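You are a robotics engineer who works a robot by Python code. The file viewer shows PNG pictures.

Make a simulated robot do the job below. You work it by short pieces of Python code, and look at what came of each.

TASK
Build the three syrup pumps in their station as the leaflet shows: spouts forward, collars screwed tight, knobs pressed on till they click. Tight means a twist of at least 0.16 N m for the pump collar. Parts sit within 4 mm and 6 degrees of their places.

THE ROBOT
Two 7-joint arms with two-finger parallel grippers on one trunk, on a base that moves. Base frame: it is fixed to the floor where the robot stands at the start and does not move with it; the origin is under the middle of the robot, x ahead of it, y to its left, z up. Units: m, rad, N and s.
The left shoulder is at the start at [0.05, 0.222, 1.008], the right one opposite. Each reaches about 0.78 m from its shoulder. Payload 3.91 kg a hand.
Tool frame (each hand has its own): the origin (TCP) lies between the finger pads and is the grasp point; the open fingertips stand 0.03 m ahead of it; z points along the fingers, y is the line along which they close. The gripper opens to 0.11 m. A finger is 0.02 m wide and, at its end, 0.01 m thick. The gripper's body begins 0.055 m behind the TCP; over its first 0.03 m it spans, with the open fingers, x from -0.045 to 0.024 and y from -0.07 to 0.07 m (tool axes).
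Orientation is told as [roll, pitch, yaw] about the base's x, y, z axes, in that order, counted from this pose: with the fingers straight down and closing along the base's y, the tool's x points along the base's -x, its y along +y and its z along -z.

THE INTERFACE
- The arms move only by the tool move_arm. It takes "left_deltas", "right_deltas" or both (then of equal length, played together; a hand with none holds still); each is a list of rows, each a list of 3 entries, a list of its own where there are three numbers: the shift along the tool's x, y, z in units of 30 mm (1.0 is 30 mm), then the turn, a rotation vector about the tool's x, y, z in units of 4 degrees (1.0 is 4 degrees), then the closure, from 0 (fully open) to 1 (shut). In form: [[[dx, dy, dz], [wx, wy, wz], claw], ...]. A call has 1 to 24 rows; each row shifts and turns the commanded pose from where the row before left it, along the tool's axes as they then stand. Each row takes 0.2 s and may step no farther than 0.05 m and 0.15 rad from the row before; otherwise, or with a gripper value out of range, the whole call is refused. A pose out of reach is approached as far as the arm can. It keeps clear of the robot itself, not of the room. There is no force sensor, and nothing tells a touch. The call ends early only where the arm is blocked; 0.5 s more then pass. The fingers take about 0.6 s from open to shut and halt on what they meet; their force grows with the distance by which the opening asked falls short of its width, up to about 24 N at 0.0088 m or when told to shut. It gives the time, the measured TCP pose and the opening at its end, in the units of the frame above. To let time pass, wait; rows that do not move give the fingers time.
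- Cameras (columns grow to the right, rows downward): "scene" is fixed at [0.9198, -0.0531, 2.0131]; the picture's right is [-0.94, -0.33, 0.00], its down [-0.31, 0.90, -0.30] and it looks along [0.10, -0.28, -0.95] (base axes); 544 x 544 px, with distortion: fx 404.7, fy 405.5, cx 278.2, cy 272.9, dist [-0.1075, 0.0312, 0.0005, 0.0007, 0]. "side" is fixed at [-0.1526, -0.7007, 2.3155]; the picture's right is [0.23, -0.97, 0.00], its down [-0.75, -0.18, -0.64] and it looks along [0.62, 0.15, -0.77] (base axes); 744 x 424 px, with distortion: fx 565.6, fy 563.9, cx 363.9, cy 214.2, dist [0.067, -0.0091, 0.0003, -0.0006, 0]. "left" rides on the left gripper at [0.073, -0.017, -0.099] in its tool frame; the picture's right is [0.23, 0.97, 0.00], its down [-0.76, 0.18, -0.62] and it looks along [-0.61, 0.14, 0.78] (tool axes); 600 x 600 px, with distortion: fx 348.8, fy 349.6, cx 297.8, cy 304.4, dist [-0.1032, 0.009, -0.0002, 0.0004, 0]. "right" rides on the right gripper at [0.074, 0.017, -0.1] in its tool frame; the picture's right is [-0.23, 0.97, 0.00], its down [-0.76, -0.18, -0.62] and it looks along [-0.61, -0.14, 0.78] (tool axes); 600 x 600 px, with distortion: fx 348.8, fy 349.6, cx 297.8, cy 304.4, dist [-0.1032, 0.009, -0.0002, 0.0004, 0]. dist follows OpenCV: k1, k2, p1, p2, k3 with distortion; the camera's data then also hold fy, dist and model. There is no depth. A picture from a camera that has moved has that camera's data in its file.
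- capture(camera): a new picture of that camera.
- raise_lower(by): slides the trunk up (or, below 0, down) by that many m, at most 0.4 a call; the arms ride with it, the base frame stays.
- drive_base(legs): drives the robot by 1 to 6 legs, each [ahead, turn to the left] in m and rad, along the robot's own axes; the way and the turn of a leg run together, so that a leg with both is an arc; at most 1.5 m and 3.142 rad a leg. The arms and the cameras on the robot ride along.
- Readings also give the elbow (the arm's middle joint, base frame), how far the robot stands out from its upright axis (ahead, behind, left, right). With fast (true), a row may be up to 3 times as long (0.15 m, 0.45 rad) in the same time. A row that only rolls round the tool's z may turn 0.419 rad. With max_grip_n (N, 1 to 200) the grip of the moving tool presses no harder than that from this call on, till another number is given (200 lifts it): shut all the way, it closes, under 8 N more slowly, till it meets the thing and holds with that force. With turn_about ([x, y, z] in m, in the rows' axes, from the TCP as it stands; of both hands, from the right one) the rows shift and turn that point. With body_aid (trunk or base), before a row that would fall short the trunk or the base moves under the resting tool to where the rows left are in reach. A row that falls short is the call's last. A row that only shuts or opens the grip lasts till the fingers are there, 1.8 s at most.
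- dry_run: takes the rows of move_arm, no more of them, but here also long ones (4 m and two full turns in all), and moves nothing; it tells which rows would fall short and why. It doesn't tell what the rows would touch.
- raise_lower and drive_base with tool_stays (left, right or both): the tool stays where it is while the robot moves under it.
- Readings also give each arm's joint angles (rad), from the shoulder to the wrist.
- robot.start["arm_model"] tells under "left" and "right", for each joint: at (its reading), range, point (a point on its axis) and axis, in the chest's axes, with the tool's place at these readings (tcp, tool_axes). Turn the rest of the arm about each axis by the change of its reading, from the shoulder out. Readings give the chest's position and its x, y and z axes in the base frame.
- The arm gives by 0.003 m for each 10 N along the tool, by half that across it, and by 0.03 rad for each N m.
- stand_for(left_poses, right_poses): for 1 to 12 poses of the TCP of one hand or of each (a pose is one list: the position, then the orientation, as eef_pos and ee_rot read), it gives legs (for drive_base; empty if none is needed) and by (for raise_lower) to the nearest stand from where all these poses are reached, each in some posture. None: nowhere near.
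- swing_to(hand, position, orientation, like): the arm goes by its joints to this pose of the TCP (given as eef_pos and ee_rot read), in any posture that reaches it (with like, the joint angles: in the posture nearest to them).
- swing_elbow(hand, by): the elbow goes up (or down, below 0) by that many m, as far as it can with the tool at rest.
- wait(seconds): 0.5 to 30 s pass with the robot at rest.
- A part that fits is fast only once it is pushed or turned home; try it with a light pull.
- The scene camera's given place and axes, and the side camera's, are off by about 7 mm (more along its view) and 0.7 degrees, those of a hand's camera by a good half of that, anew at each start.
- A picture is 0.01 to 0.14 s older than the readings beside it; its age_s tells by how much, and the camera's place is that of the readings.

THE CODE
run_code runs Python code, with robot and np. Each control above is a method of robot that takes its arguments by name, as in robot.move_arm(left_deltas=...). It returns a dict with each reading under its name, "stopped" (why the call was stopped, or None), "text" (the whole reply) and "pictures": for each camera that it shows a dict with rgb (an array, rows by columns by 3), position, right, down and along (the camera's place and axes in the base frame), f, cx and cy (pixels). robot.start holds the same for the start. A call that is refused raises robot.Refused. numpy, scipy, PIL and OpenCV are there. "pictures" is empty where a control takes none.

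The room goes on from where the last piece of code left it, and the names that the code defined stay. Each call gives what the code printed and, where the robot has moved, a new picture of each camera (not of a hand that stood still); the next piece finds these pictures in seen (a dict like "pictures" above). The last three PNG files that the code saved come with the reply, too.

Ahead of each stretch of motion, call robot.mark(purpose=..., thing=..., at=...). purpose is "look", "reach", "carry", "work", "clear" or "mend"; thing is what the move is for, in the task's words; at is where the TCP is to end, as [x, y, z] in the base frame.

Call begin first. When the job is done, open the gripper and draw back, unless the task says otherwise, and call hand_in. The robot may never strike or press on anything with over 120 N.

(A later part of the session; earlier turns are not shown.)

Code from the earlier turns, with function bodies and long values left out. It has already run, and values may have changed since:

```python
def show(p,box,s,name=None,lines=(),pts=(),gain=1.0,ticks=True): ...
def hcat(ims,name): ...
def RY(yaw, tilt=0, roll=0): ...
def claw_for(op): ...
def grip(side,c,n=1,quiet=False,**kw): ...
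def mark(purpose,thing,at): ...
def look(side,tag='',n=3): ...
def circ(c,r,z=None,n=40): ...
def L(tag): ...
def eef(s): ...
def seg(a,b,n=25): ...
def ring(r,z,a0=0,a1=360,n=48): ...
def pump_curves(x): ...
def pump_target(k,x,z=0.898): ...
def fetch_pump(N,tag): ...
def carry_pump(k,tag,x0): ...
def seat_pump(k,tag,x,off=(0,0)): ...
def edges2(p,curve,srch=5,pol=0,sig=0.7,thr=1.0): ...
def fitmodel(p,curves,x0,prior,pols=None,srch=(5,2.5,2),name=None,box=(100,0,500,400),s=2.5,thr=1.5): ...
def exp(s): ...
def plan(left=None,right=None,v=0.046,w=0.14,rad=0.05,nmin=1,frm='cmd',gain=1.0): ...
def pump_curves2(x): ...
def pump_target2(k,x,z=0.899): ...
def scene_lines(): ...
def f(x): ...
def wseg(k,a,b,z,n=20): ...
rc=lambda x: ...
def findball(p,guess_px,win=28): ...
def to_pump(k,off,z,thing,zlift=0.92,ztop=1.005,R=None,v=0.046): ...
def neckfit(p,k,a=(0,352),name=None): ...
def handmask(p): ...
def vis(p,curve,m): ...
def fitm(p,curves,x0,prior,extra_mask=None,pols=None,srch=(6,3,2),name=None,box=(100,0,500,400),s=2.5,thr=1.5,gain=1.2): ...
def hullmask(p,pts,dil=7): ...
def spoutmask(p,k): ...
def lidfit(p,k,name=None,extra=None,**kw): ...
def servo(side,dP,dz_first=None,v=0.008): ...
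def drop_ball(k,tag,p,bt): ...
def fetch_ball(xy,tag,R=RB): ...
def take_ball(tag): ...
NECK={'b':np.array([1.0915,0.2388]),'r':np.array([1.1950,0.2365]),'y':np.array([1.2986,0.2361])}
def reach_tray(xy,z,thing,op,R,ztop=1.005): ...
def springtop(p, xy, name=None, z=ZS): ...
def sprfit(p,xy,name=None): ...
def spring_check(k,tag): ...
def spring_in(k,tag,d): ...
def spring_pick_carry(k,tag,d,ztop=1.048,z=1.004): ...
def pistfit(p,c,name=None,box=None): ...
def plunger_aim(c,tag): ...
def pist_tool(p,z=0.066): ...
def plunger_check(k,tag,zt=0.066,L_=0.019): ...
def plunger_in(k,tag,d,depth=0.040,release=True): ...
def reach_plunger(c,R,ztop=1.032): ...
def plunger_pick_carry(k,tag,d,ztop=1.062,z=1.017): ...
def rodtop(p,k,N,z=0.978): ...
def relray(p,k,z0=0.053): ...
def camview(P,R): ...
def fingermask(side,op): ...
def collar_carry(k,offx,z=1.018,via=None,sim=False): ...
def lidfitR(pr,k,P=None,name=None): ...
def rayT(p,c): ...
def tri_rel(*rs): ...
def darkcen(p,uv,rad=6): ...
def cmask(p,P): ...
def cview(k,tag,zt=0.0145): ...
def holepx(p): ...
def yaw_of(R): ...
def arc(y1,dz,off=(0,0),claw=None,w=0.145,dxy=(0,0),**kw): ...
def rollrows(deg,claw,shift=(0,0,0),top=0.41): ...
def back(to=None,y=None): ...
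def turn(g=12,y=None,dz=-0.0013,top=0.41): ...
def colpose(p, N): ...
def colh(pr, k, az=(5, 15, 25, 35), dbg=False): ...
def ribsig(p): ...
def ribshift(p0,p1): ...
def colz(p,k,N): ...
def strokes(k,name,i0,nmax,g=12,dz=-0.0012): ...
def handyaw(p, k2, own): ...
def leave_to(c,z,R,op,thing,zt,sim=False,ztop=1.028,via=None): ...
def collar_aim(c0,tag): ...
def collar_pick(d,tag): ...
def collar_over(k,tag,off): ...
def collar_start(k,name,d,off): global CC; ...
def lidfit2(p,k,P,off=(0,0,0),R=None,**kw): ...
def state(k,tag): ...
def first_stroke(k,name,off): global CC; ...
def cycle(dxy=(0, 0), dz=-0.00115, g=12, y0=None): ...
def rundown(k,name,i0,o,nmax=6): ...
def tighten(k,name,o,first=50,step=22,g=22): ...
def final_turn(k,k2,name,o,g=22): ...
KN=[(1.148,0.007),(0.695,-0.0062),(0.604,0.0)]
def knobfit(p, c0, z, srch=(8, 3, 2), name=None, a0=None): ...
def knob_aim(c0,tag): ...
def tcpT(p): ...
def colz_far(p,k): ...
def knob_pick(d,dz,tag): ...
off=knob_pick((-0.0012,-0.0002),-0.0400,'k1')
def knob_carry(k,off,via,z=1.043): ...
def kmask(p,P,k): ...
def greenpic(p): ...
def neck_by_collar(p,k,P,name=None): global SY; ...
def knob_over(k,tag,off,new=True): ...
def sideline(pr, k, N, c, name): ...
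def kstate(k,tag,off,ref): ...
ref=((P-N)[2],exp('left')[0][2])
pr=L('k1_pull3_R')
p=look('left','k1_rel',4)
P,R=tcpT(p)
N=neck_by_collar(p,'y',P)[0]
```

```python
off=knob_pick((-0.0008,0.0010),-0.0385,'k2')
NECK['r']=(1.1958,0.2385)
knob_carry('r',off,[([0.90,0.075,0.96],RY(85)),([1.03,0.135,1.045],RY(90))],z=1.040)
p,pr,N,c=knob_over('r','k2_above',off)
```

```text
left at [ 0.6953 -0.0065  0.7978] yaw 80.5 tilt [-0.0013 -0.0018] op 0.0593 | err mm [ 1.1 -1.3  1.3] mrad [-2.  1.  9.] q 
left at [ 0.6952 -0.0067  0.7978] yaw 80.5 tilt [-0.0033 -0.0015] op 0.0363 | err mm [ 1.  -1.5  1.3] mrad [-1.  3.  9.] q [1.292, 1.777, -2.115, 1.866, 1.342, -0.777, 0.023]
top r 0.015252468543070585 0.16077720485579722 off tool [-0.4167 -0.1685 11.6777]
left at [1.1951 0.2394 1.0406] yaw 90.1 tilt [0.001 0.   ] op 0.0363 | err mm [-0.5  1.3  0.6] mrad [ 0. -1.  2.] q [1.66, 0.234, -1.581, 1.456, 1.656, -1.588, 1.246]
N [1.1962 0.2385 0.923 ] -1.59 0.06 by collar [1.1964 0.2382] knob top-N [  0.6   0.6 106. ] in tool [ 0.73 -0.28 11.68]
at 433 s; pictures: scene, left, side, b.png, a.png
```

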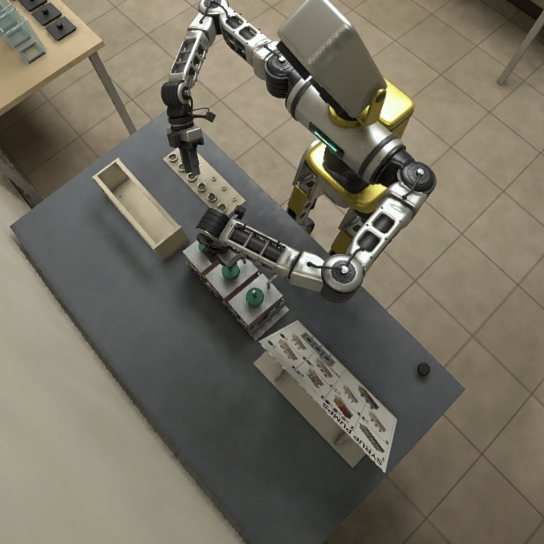

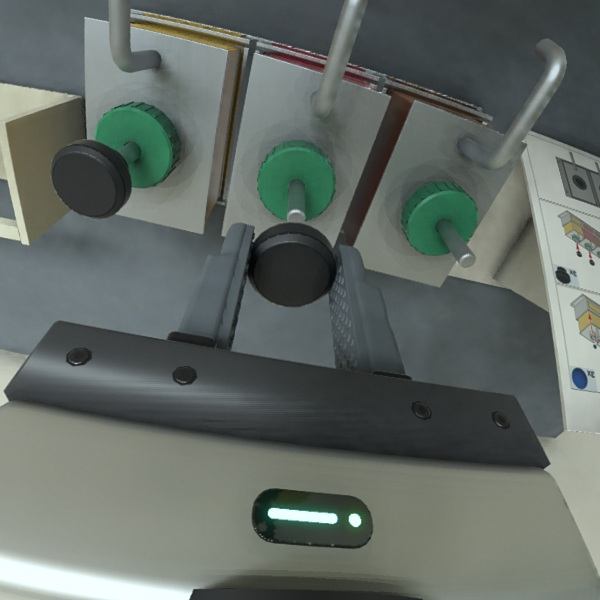

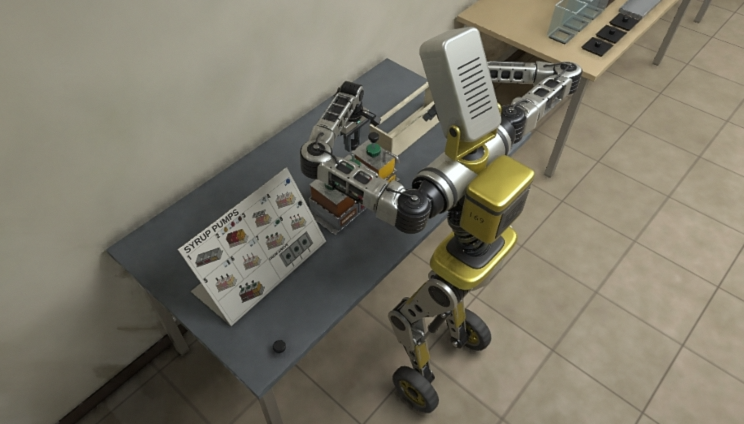

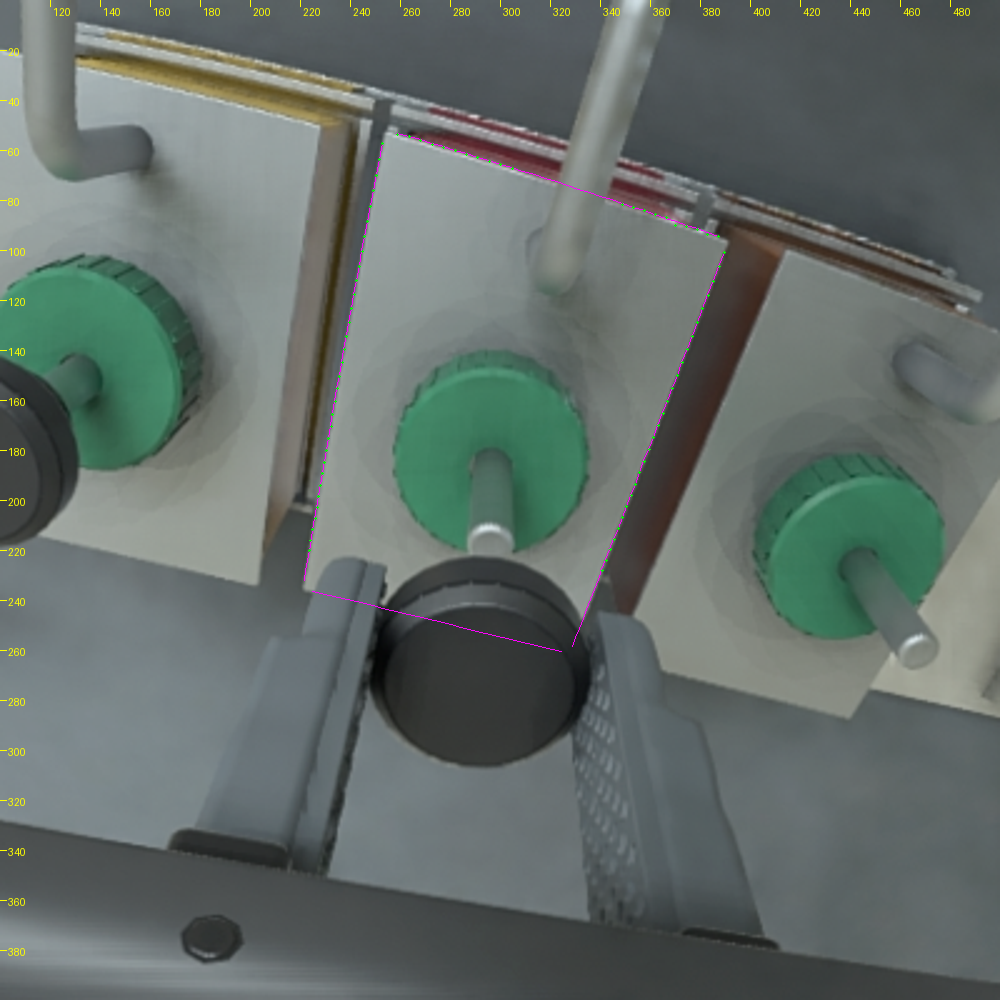

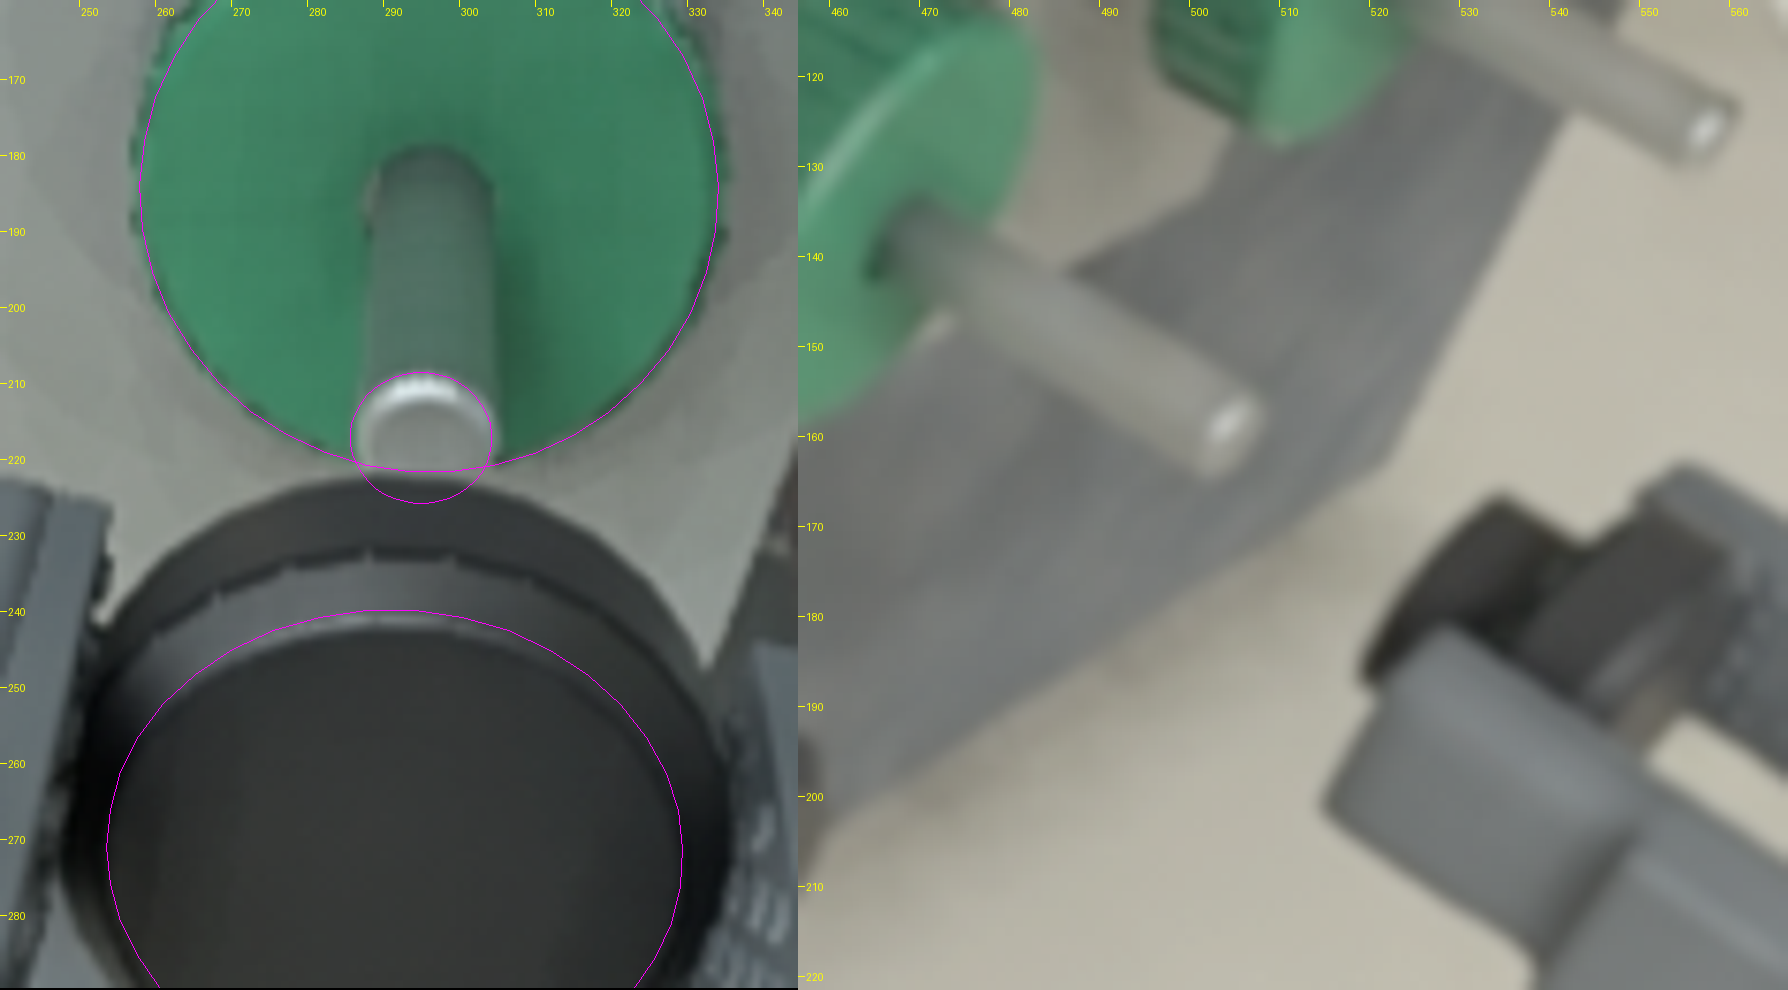

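```python
print(exp('left')[0], off)
p,pr,N,c=knob_over('r','k2_above2',off)
```

```text
[1.1956 0.2381 1.04  ] [-0.0004 -0.0002  0.0117]
N [1.1962 0.2385 0.923 ] -1.59 0.06 by collar [1.1964 0.2382] knob top-N [  0.6   0.6 106. ] in tool [ 0.72 -0.28 11.68]
at 433 s; pictures: b.png, a.png
```

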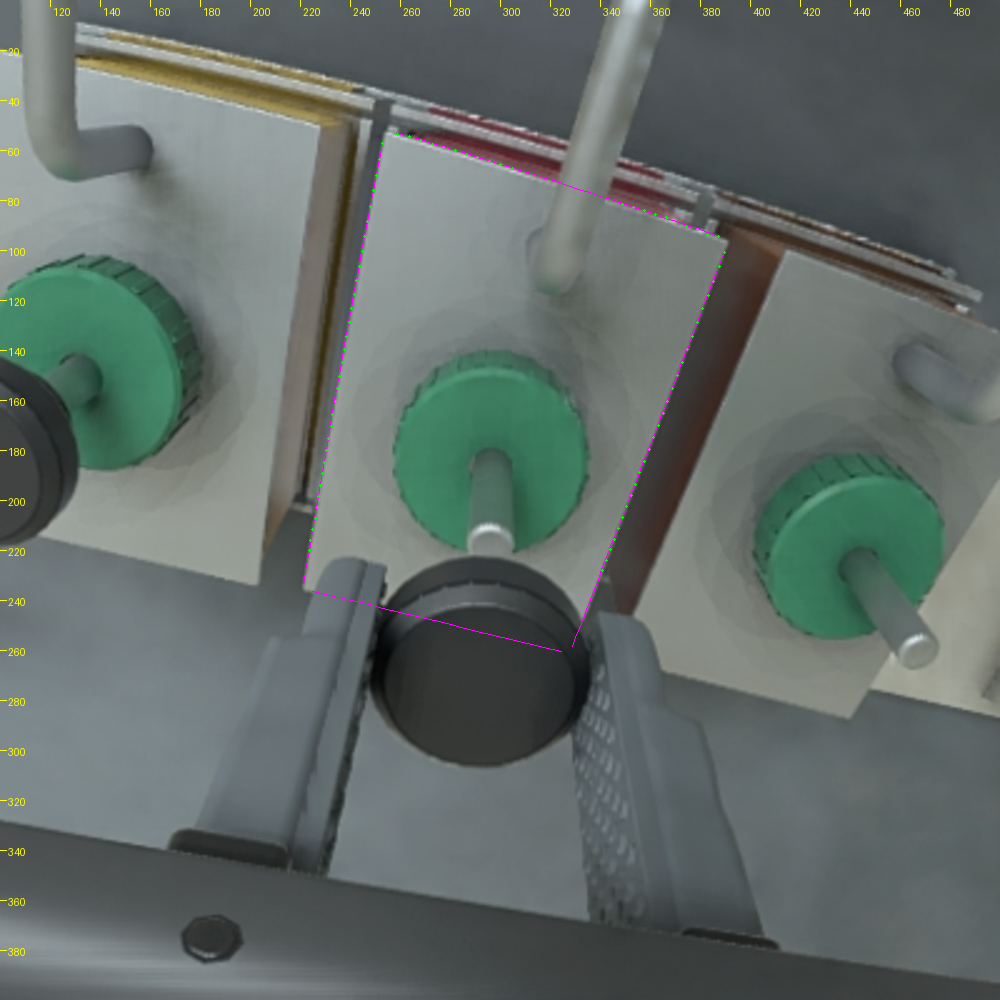

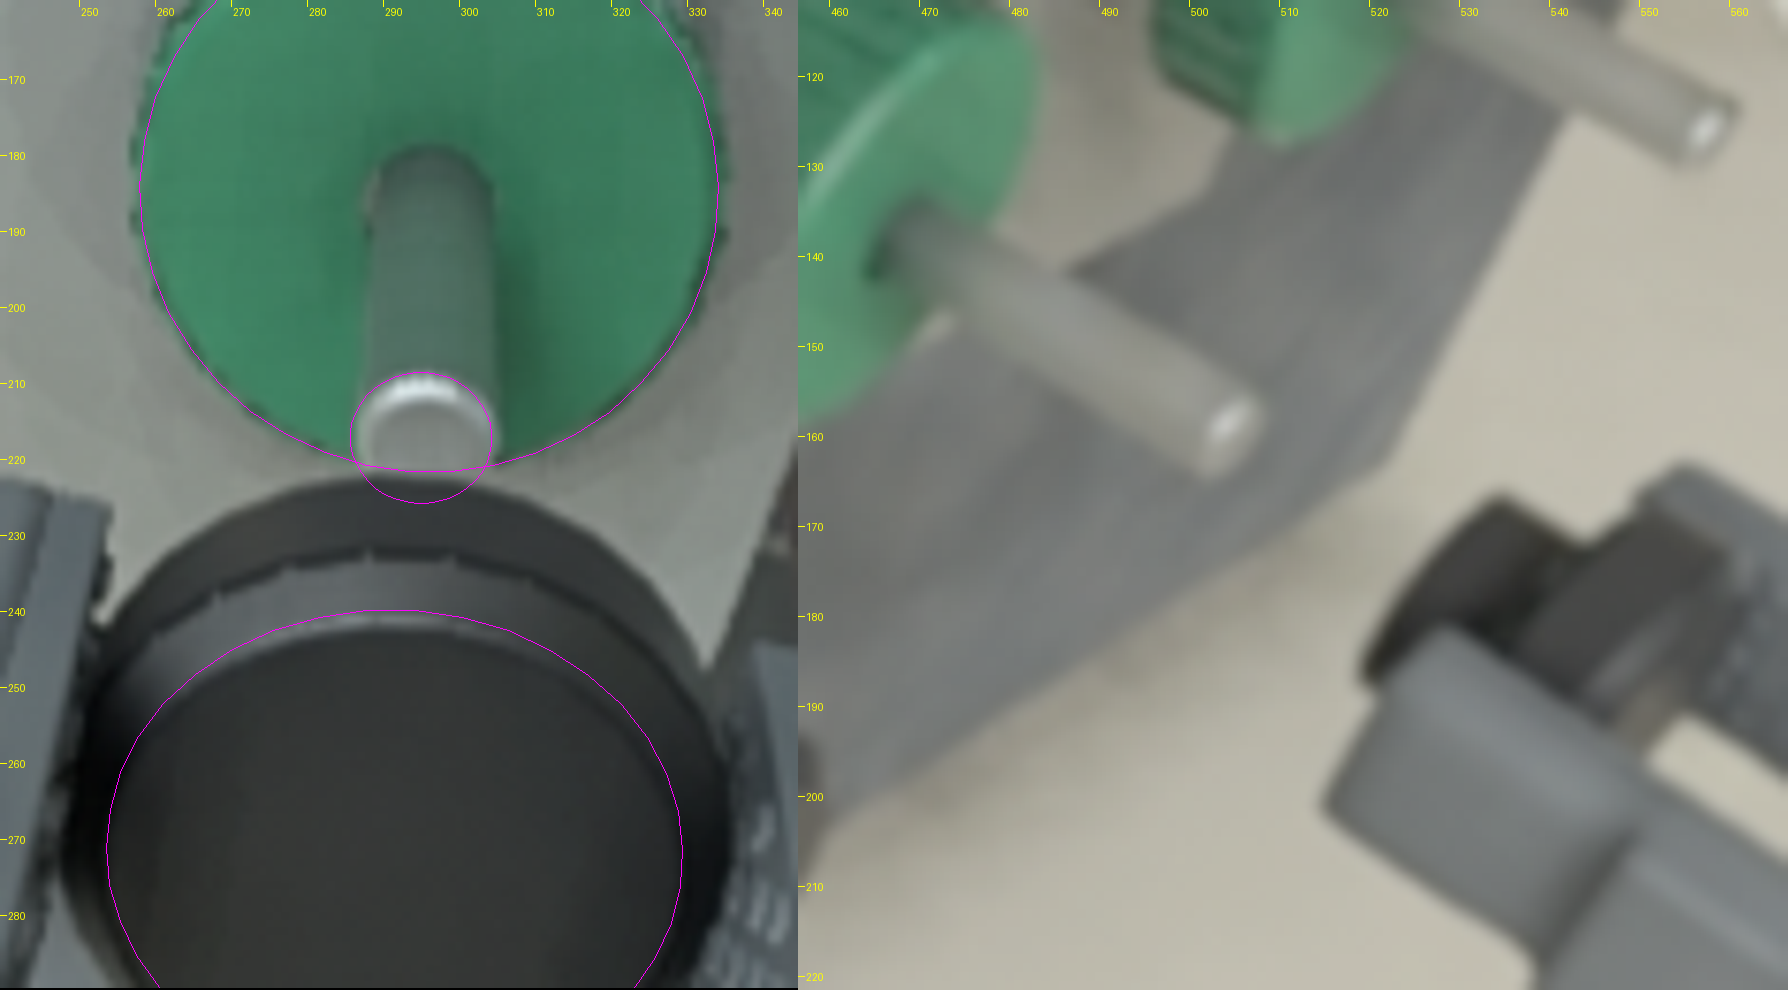

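```python
servo('left',[-0.0007,-0.0012,-0.023],v=0.014)
p,pr,N,c=knob_over('r','k2_near',off)
P,R=tcpT(p);print('by off',((P+R@off-N)*1e3).round(1))
```

```text
left at [1.1942 0.2367 1.0189] yaw 90.1 tilt [0.001 0.   ] op 0.0363 | err mm [-0.7 -0.2  1.9] mrad [ 0. -1.  2.] q 
N [1.196  0.2392 0.9231] -1.6 0.1 by collar [1.1962 0.2386] knob top-N [-1.  -0.2 84. ] in tool [-0.87 -0.01 11.68]
by off [-0.9 -0.7 84. ]
at 433 s; pictures: scene, left, side, b.png, a.png
```

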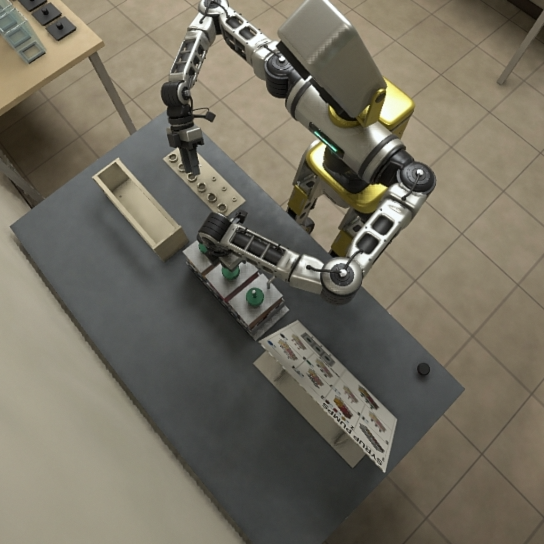

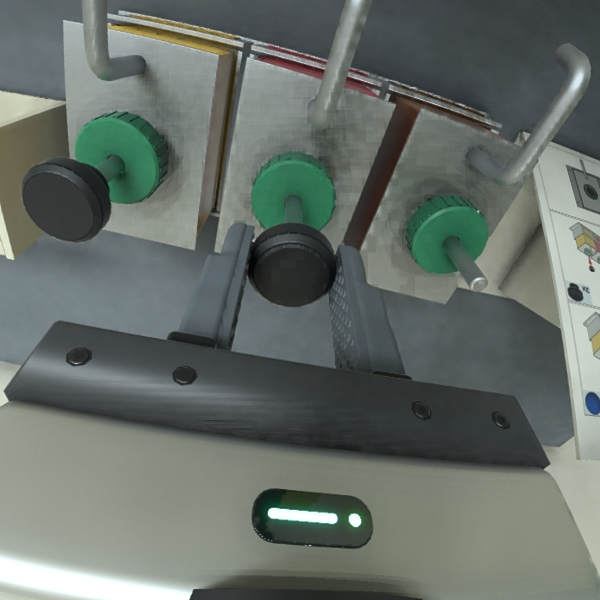

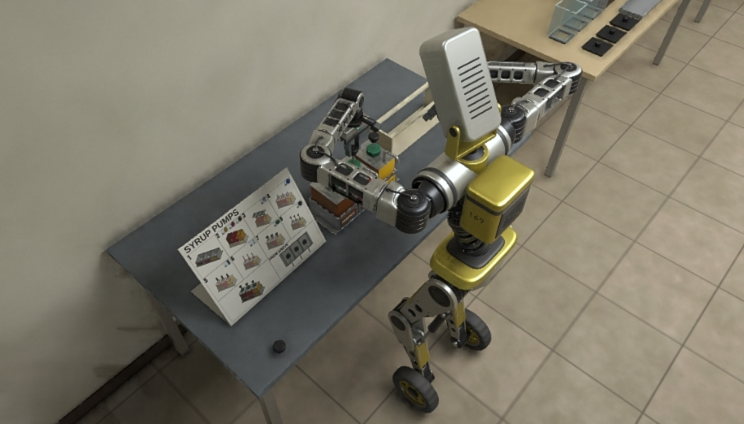

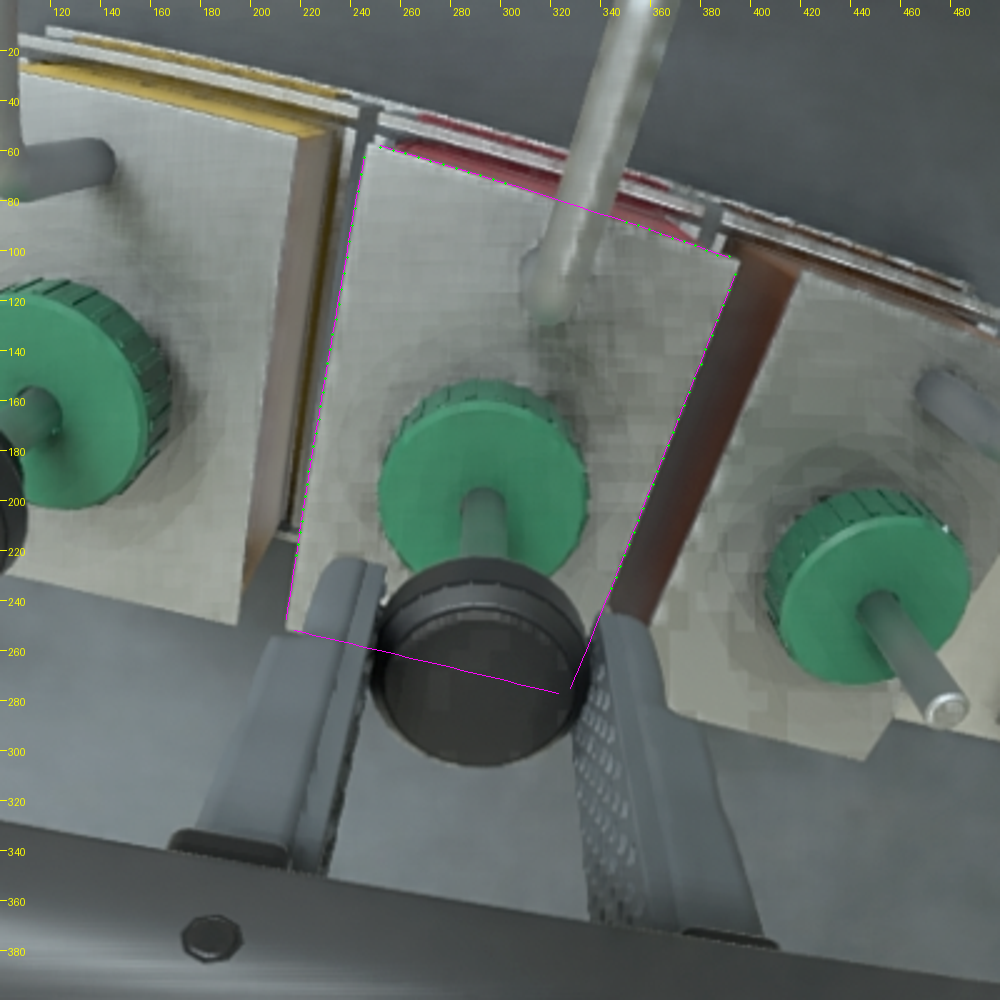

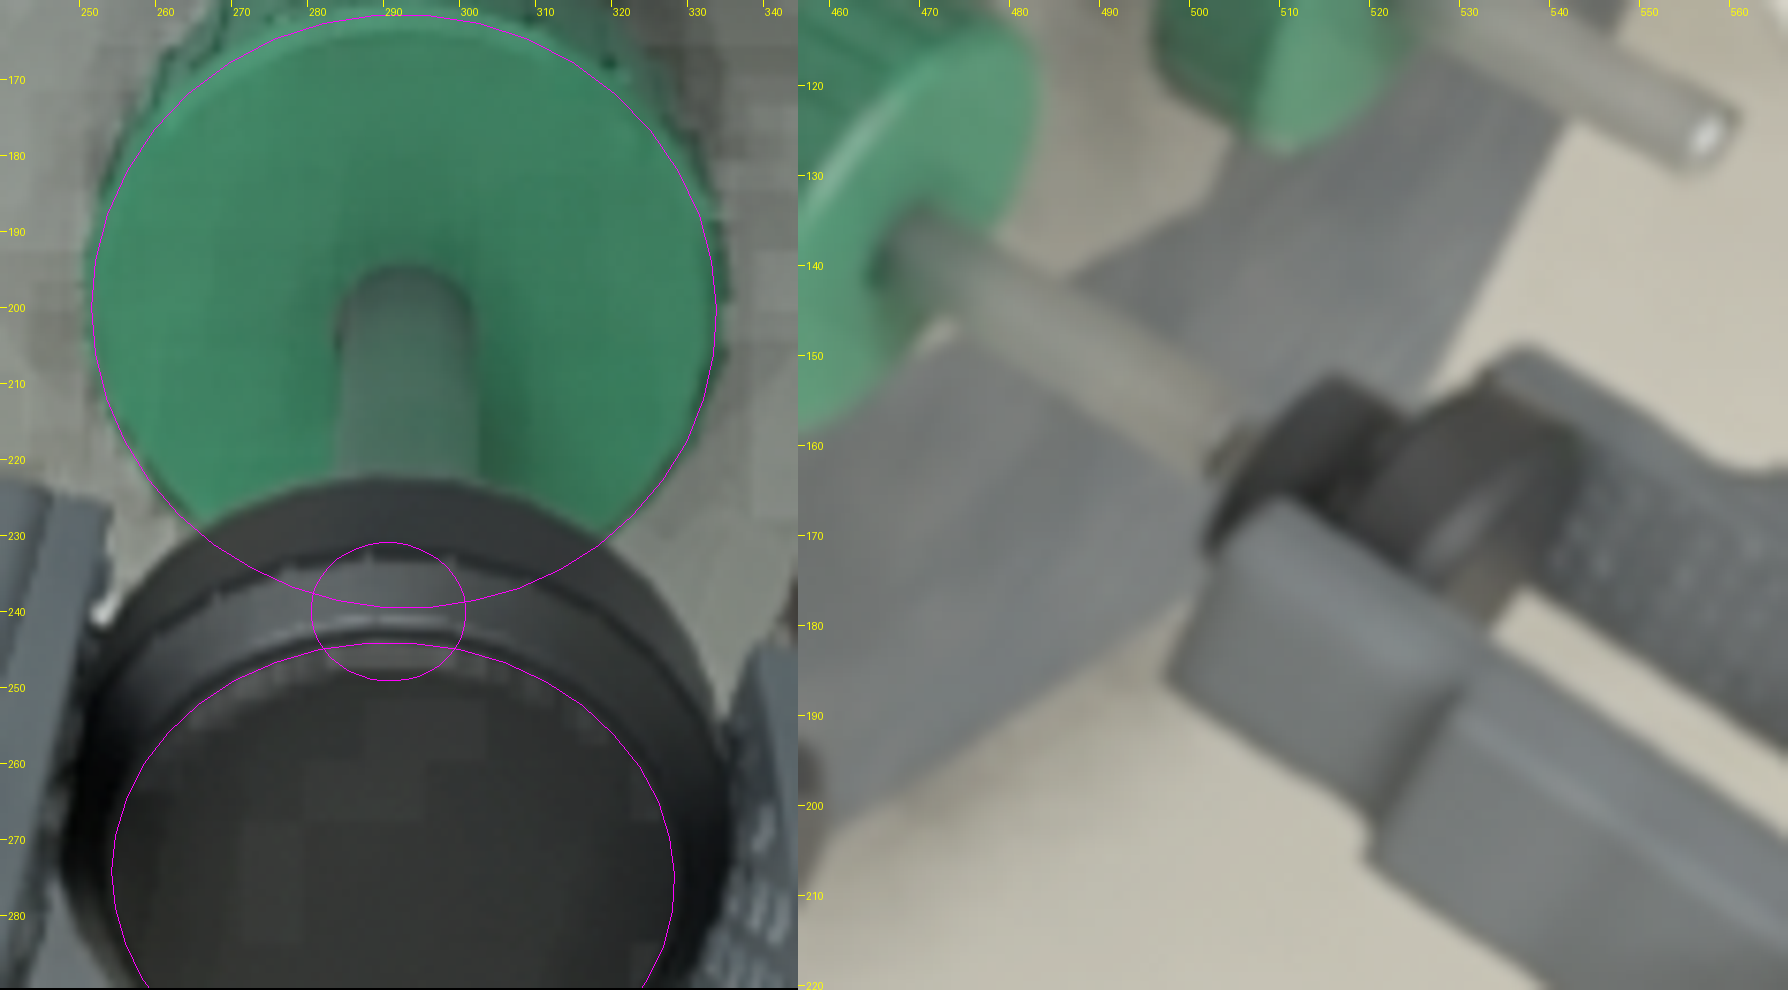

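```python
P,R=tcpT(p); ref=((P-N)[2],exp('left')[0][2])
mark('work','knob',[1.195,0.237,1.004])
r=servo('left',[0.0004,0.0003,-0.026],dz_first=-0.002,v=0.007)
tz,give=kstate('r','k2_press',off,ref)
```

```text
left at [1.1949 0.2369 1.0027] yaw 90.2 tilt [0.001 0.005] op 0.0363 | err mm [-0.5 -0.3 11.7] mrad [ 5. -1.  3.] q 
== k2_press: TCP-N [ 0.1 -1.4 79.1] knob top 67.5 give 9.4 mm; knob in tool [-0.92 -0.08 11.68] r 15.47 -1.7 0.11
at 435 s; pictures: scene, left, side, a.png
```

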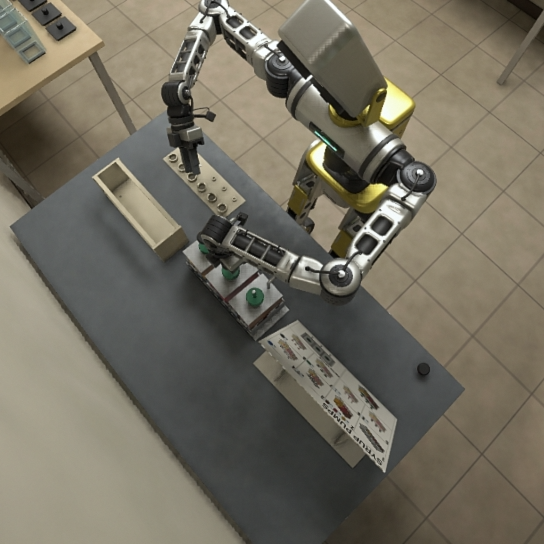

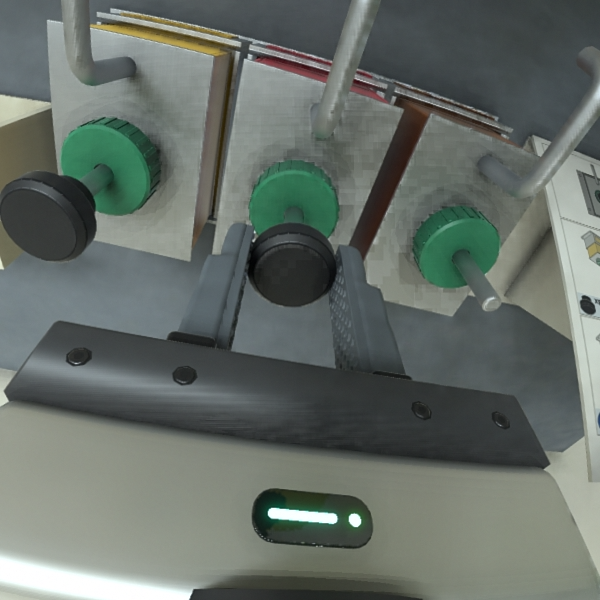

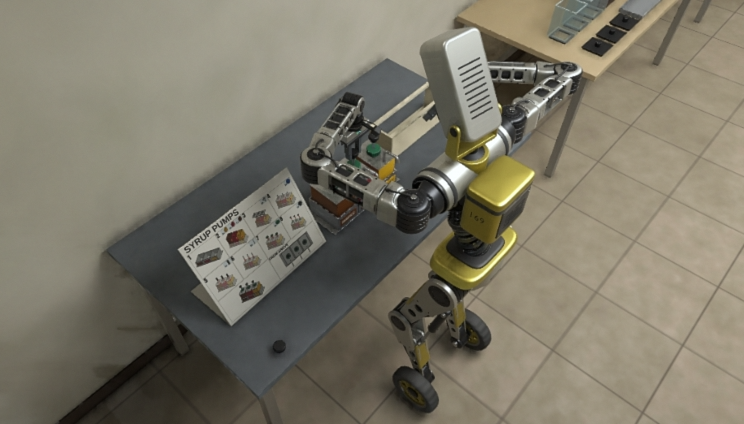

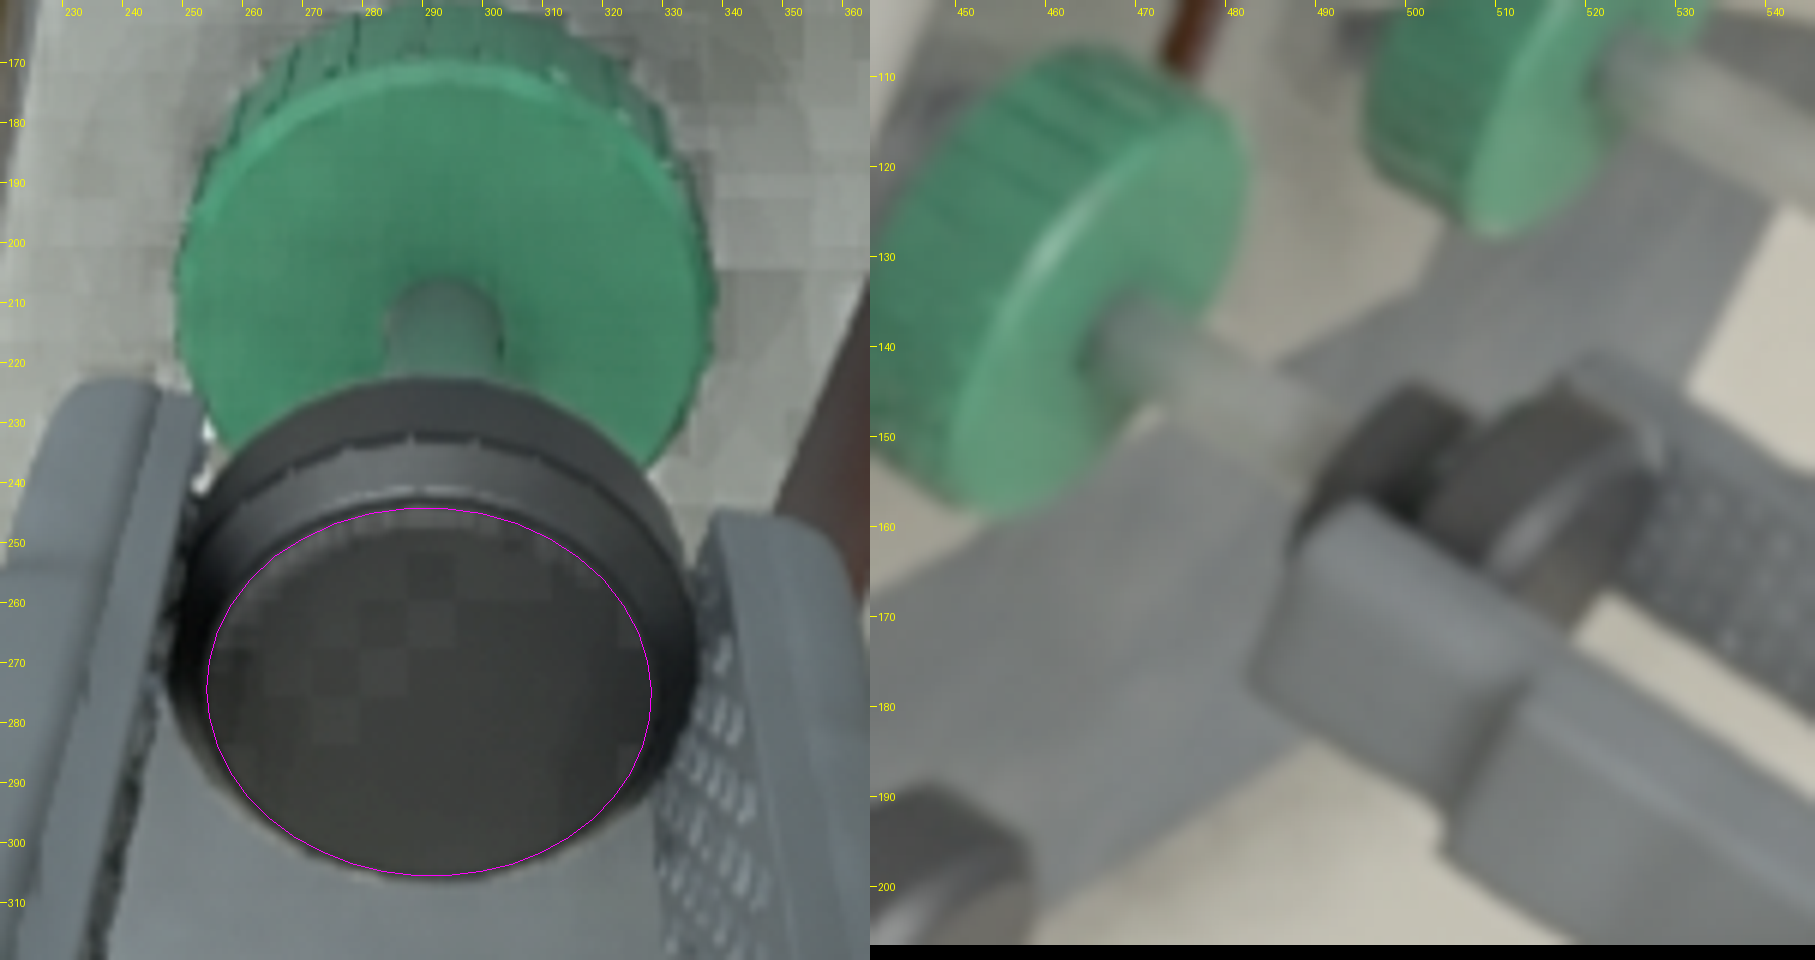

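```python
r=servo('left',[0,0,-0.003],v=0.005)
tz,give=kstate('r','k2_press2',off,ref)
```

```text
left at [1.195  0.2368 1.0026] yaw 90.3 tilt [0.005 0.008] op 0.0363 | err mm [-0.3 -0.4 14.6] mrad [ 8. -5.  5.] q 
== k2_press2: TCP-N [ 0.2 -1.6 79.1] knob top 67.4 give 12.4 mm; knob in tool [-0.87 -0.07 11.68] r 15.41 -1.69 0.1
at 435 s; pictures: scene, side, a.png
```

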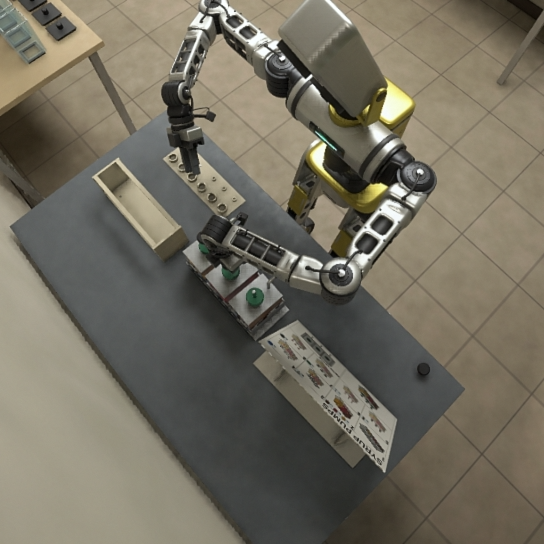

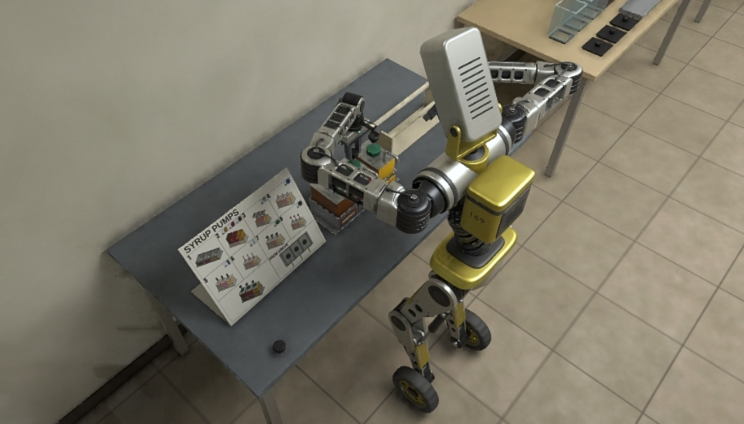

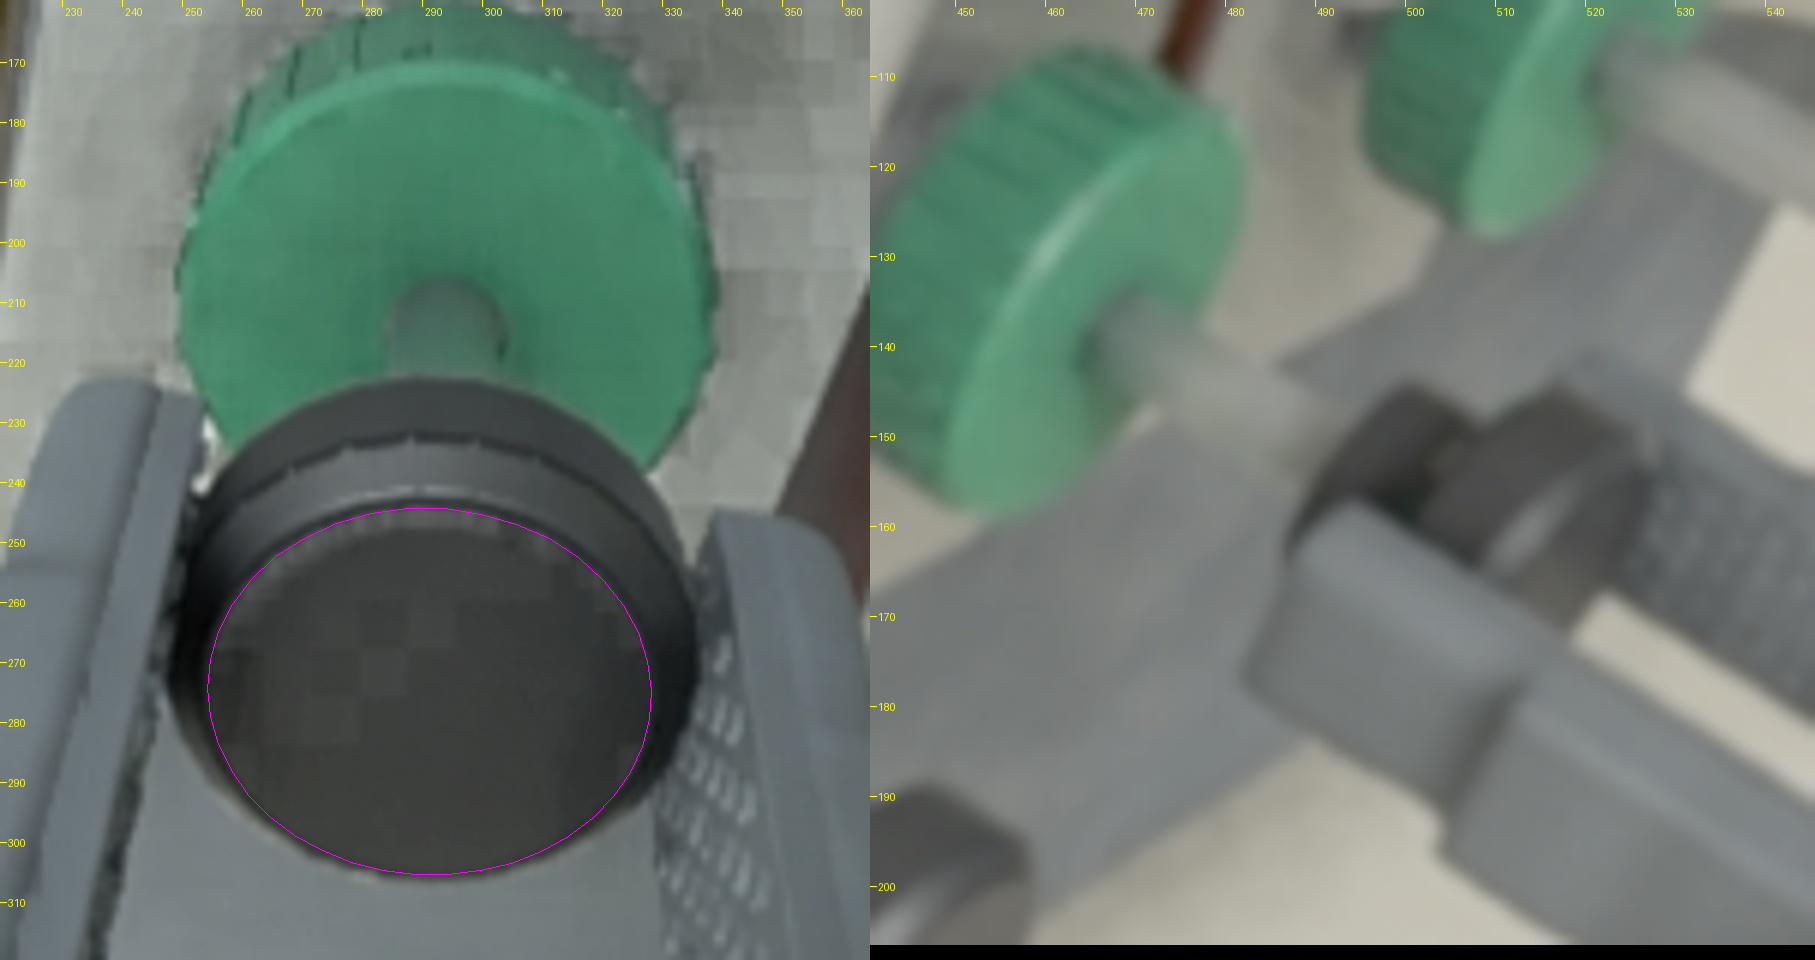

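```python
mark('work','knob',[1.195,0.237,1.026])
r=servo('left',[0,0,0.036],v=0.014)
tz,give=kstate('r','k2_pull',off,ref)
```

```text
left at [1.195  0.2381 1.0285] yaw 90.1 tilt [0.003 0.001] op 0.0363 | err mm [-0.3  0.9  4.5] mrad [ 1. -3.  2.] q 
== k2_pull: TCP-N [ -0.9  -0.4 105.9] knob top 94.2 give 3.2 mm; knob in tool [-0.94 -0.04 11.68] r 15.38 -1.53 0.1
at 436 s; pictures: scene, left, side, a.png
```

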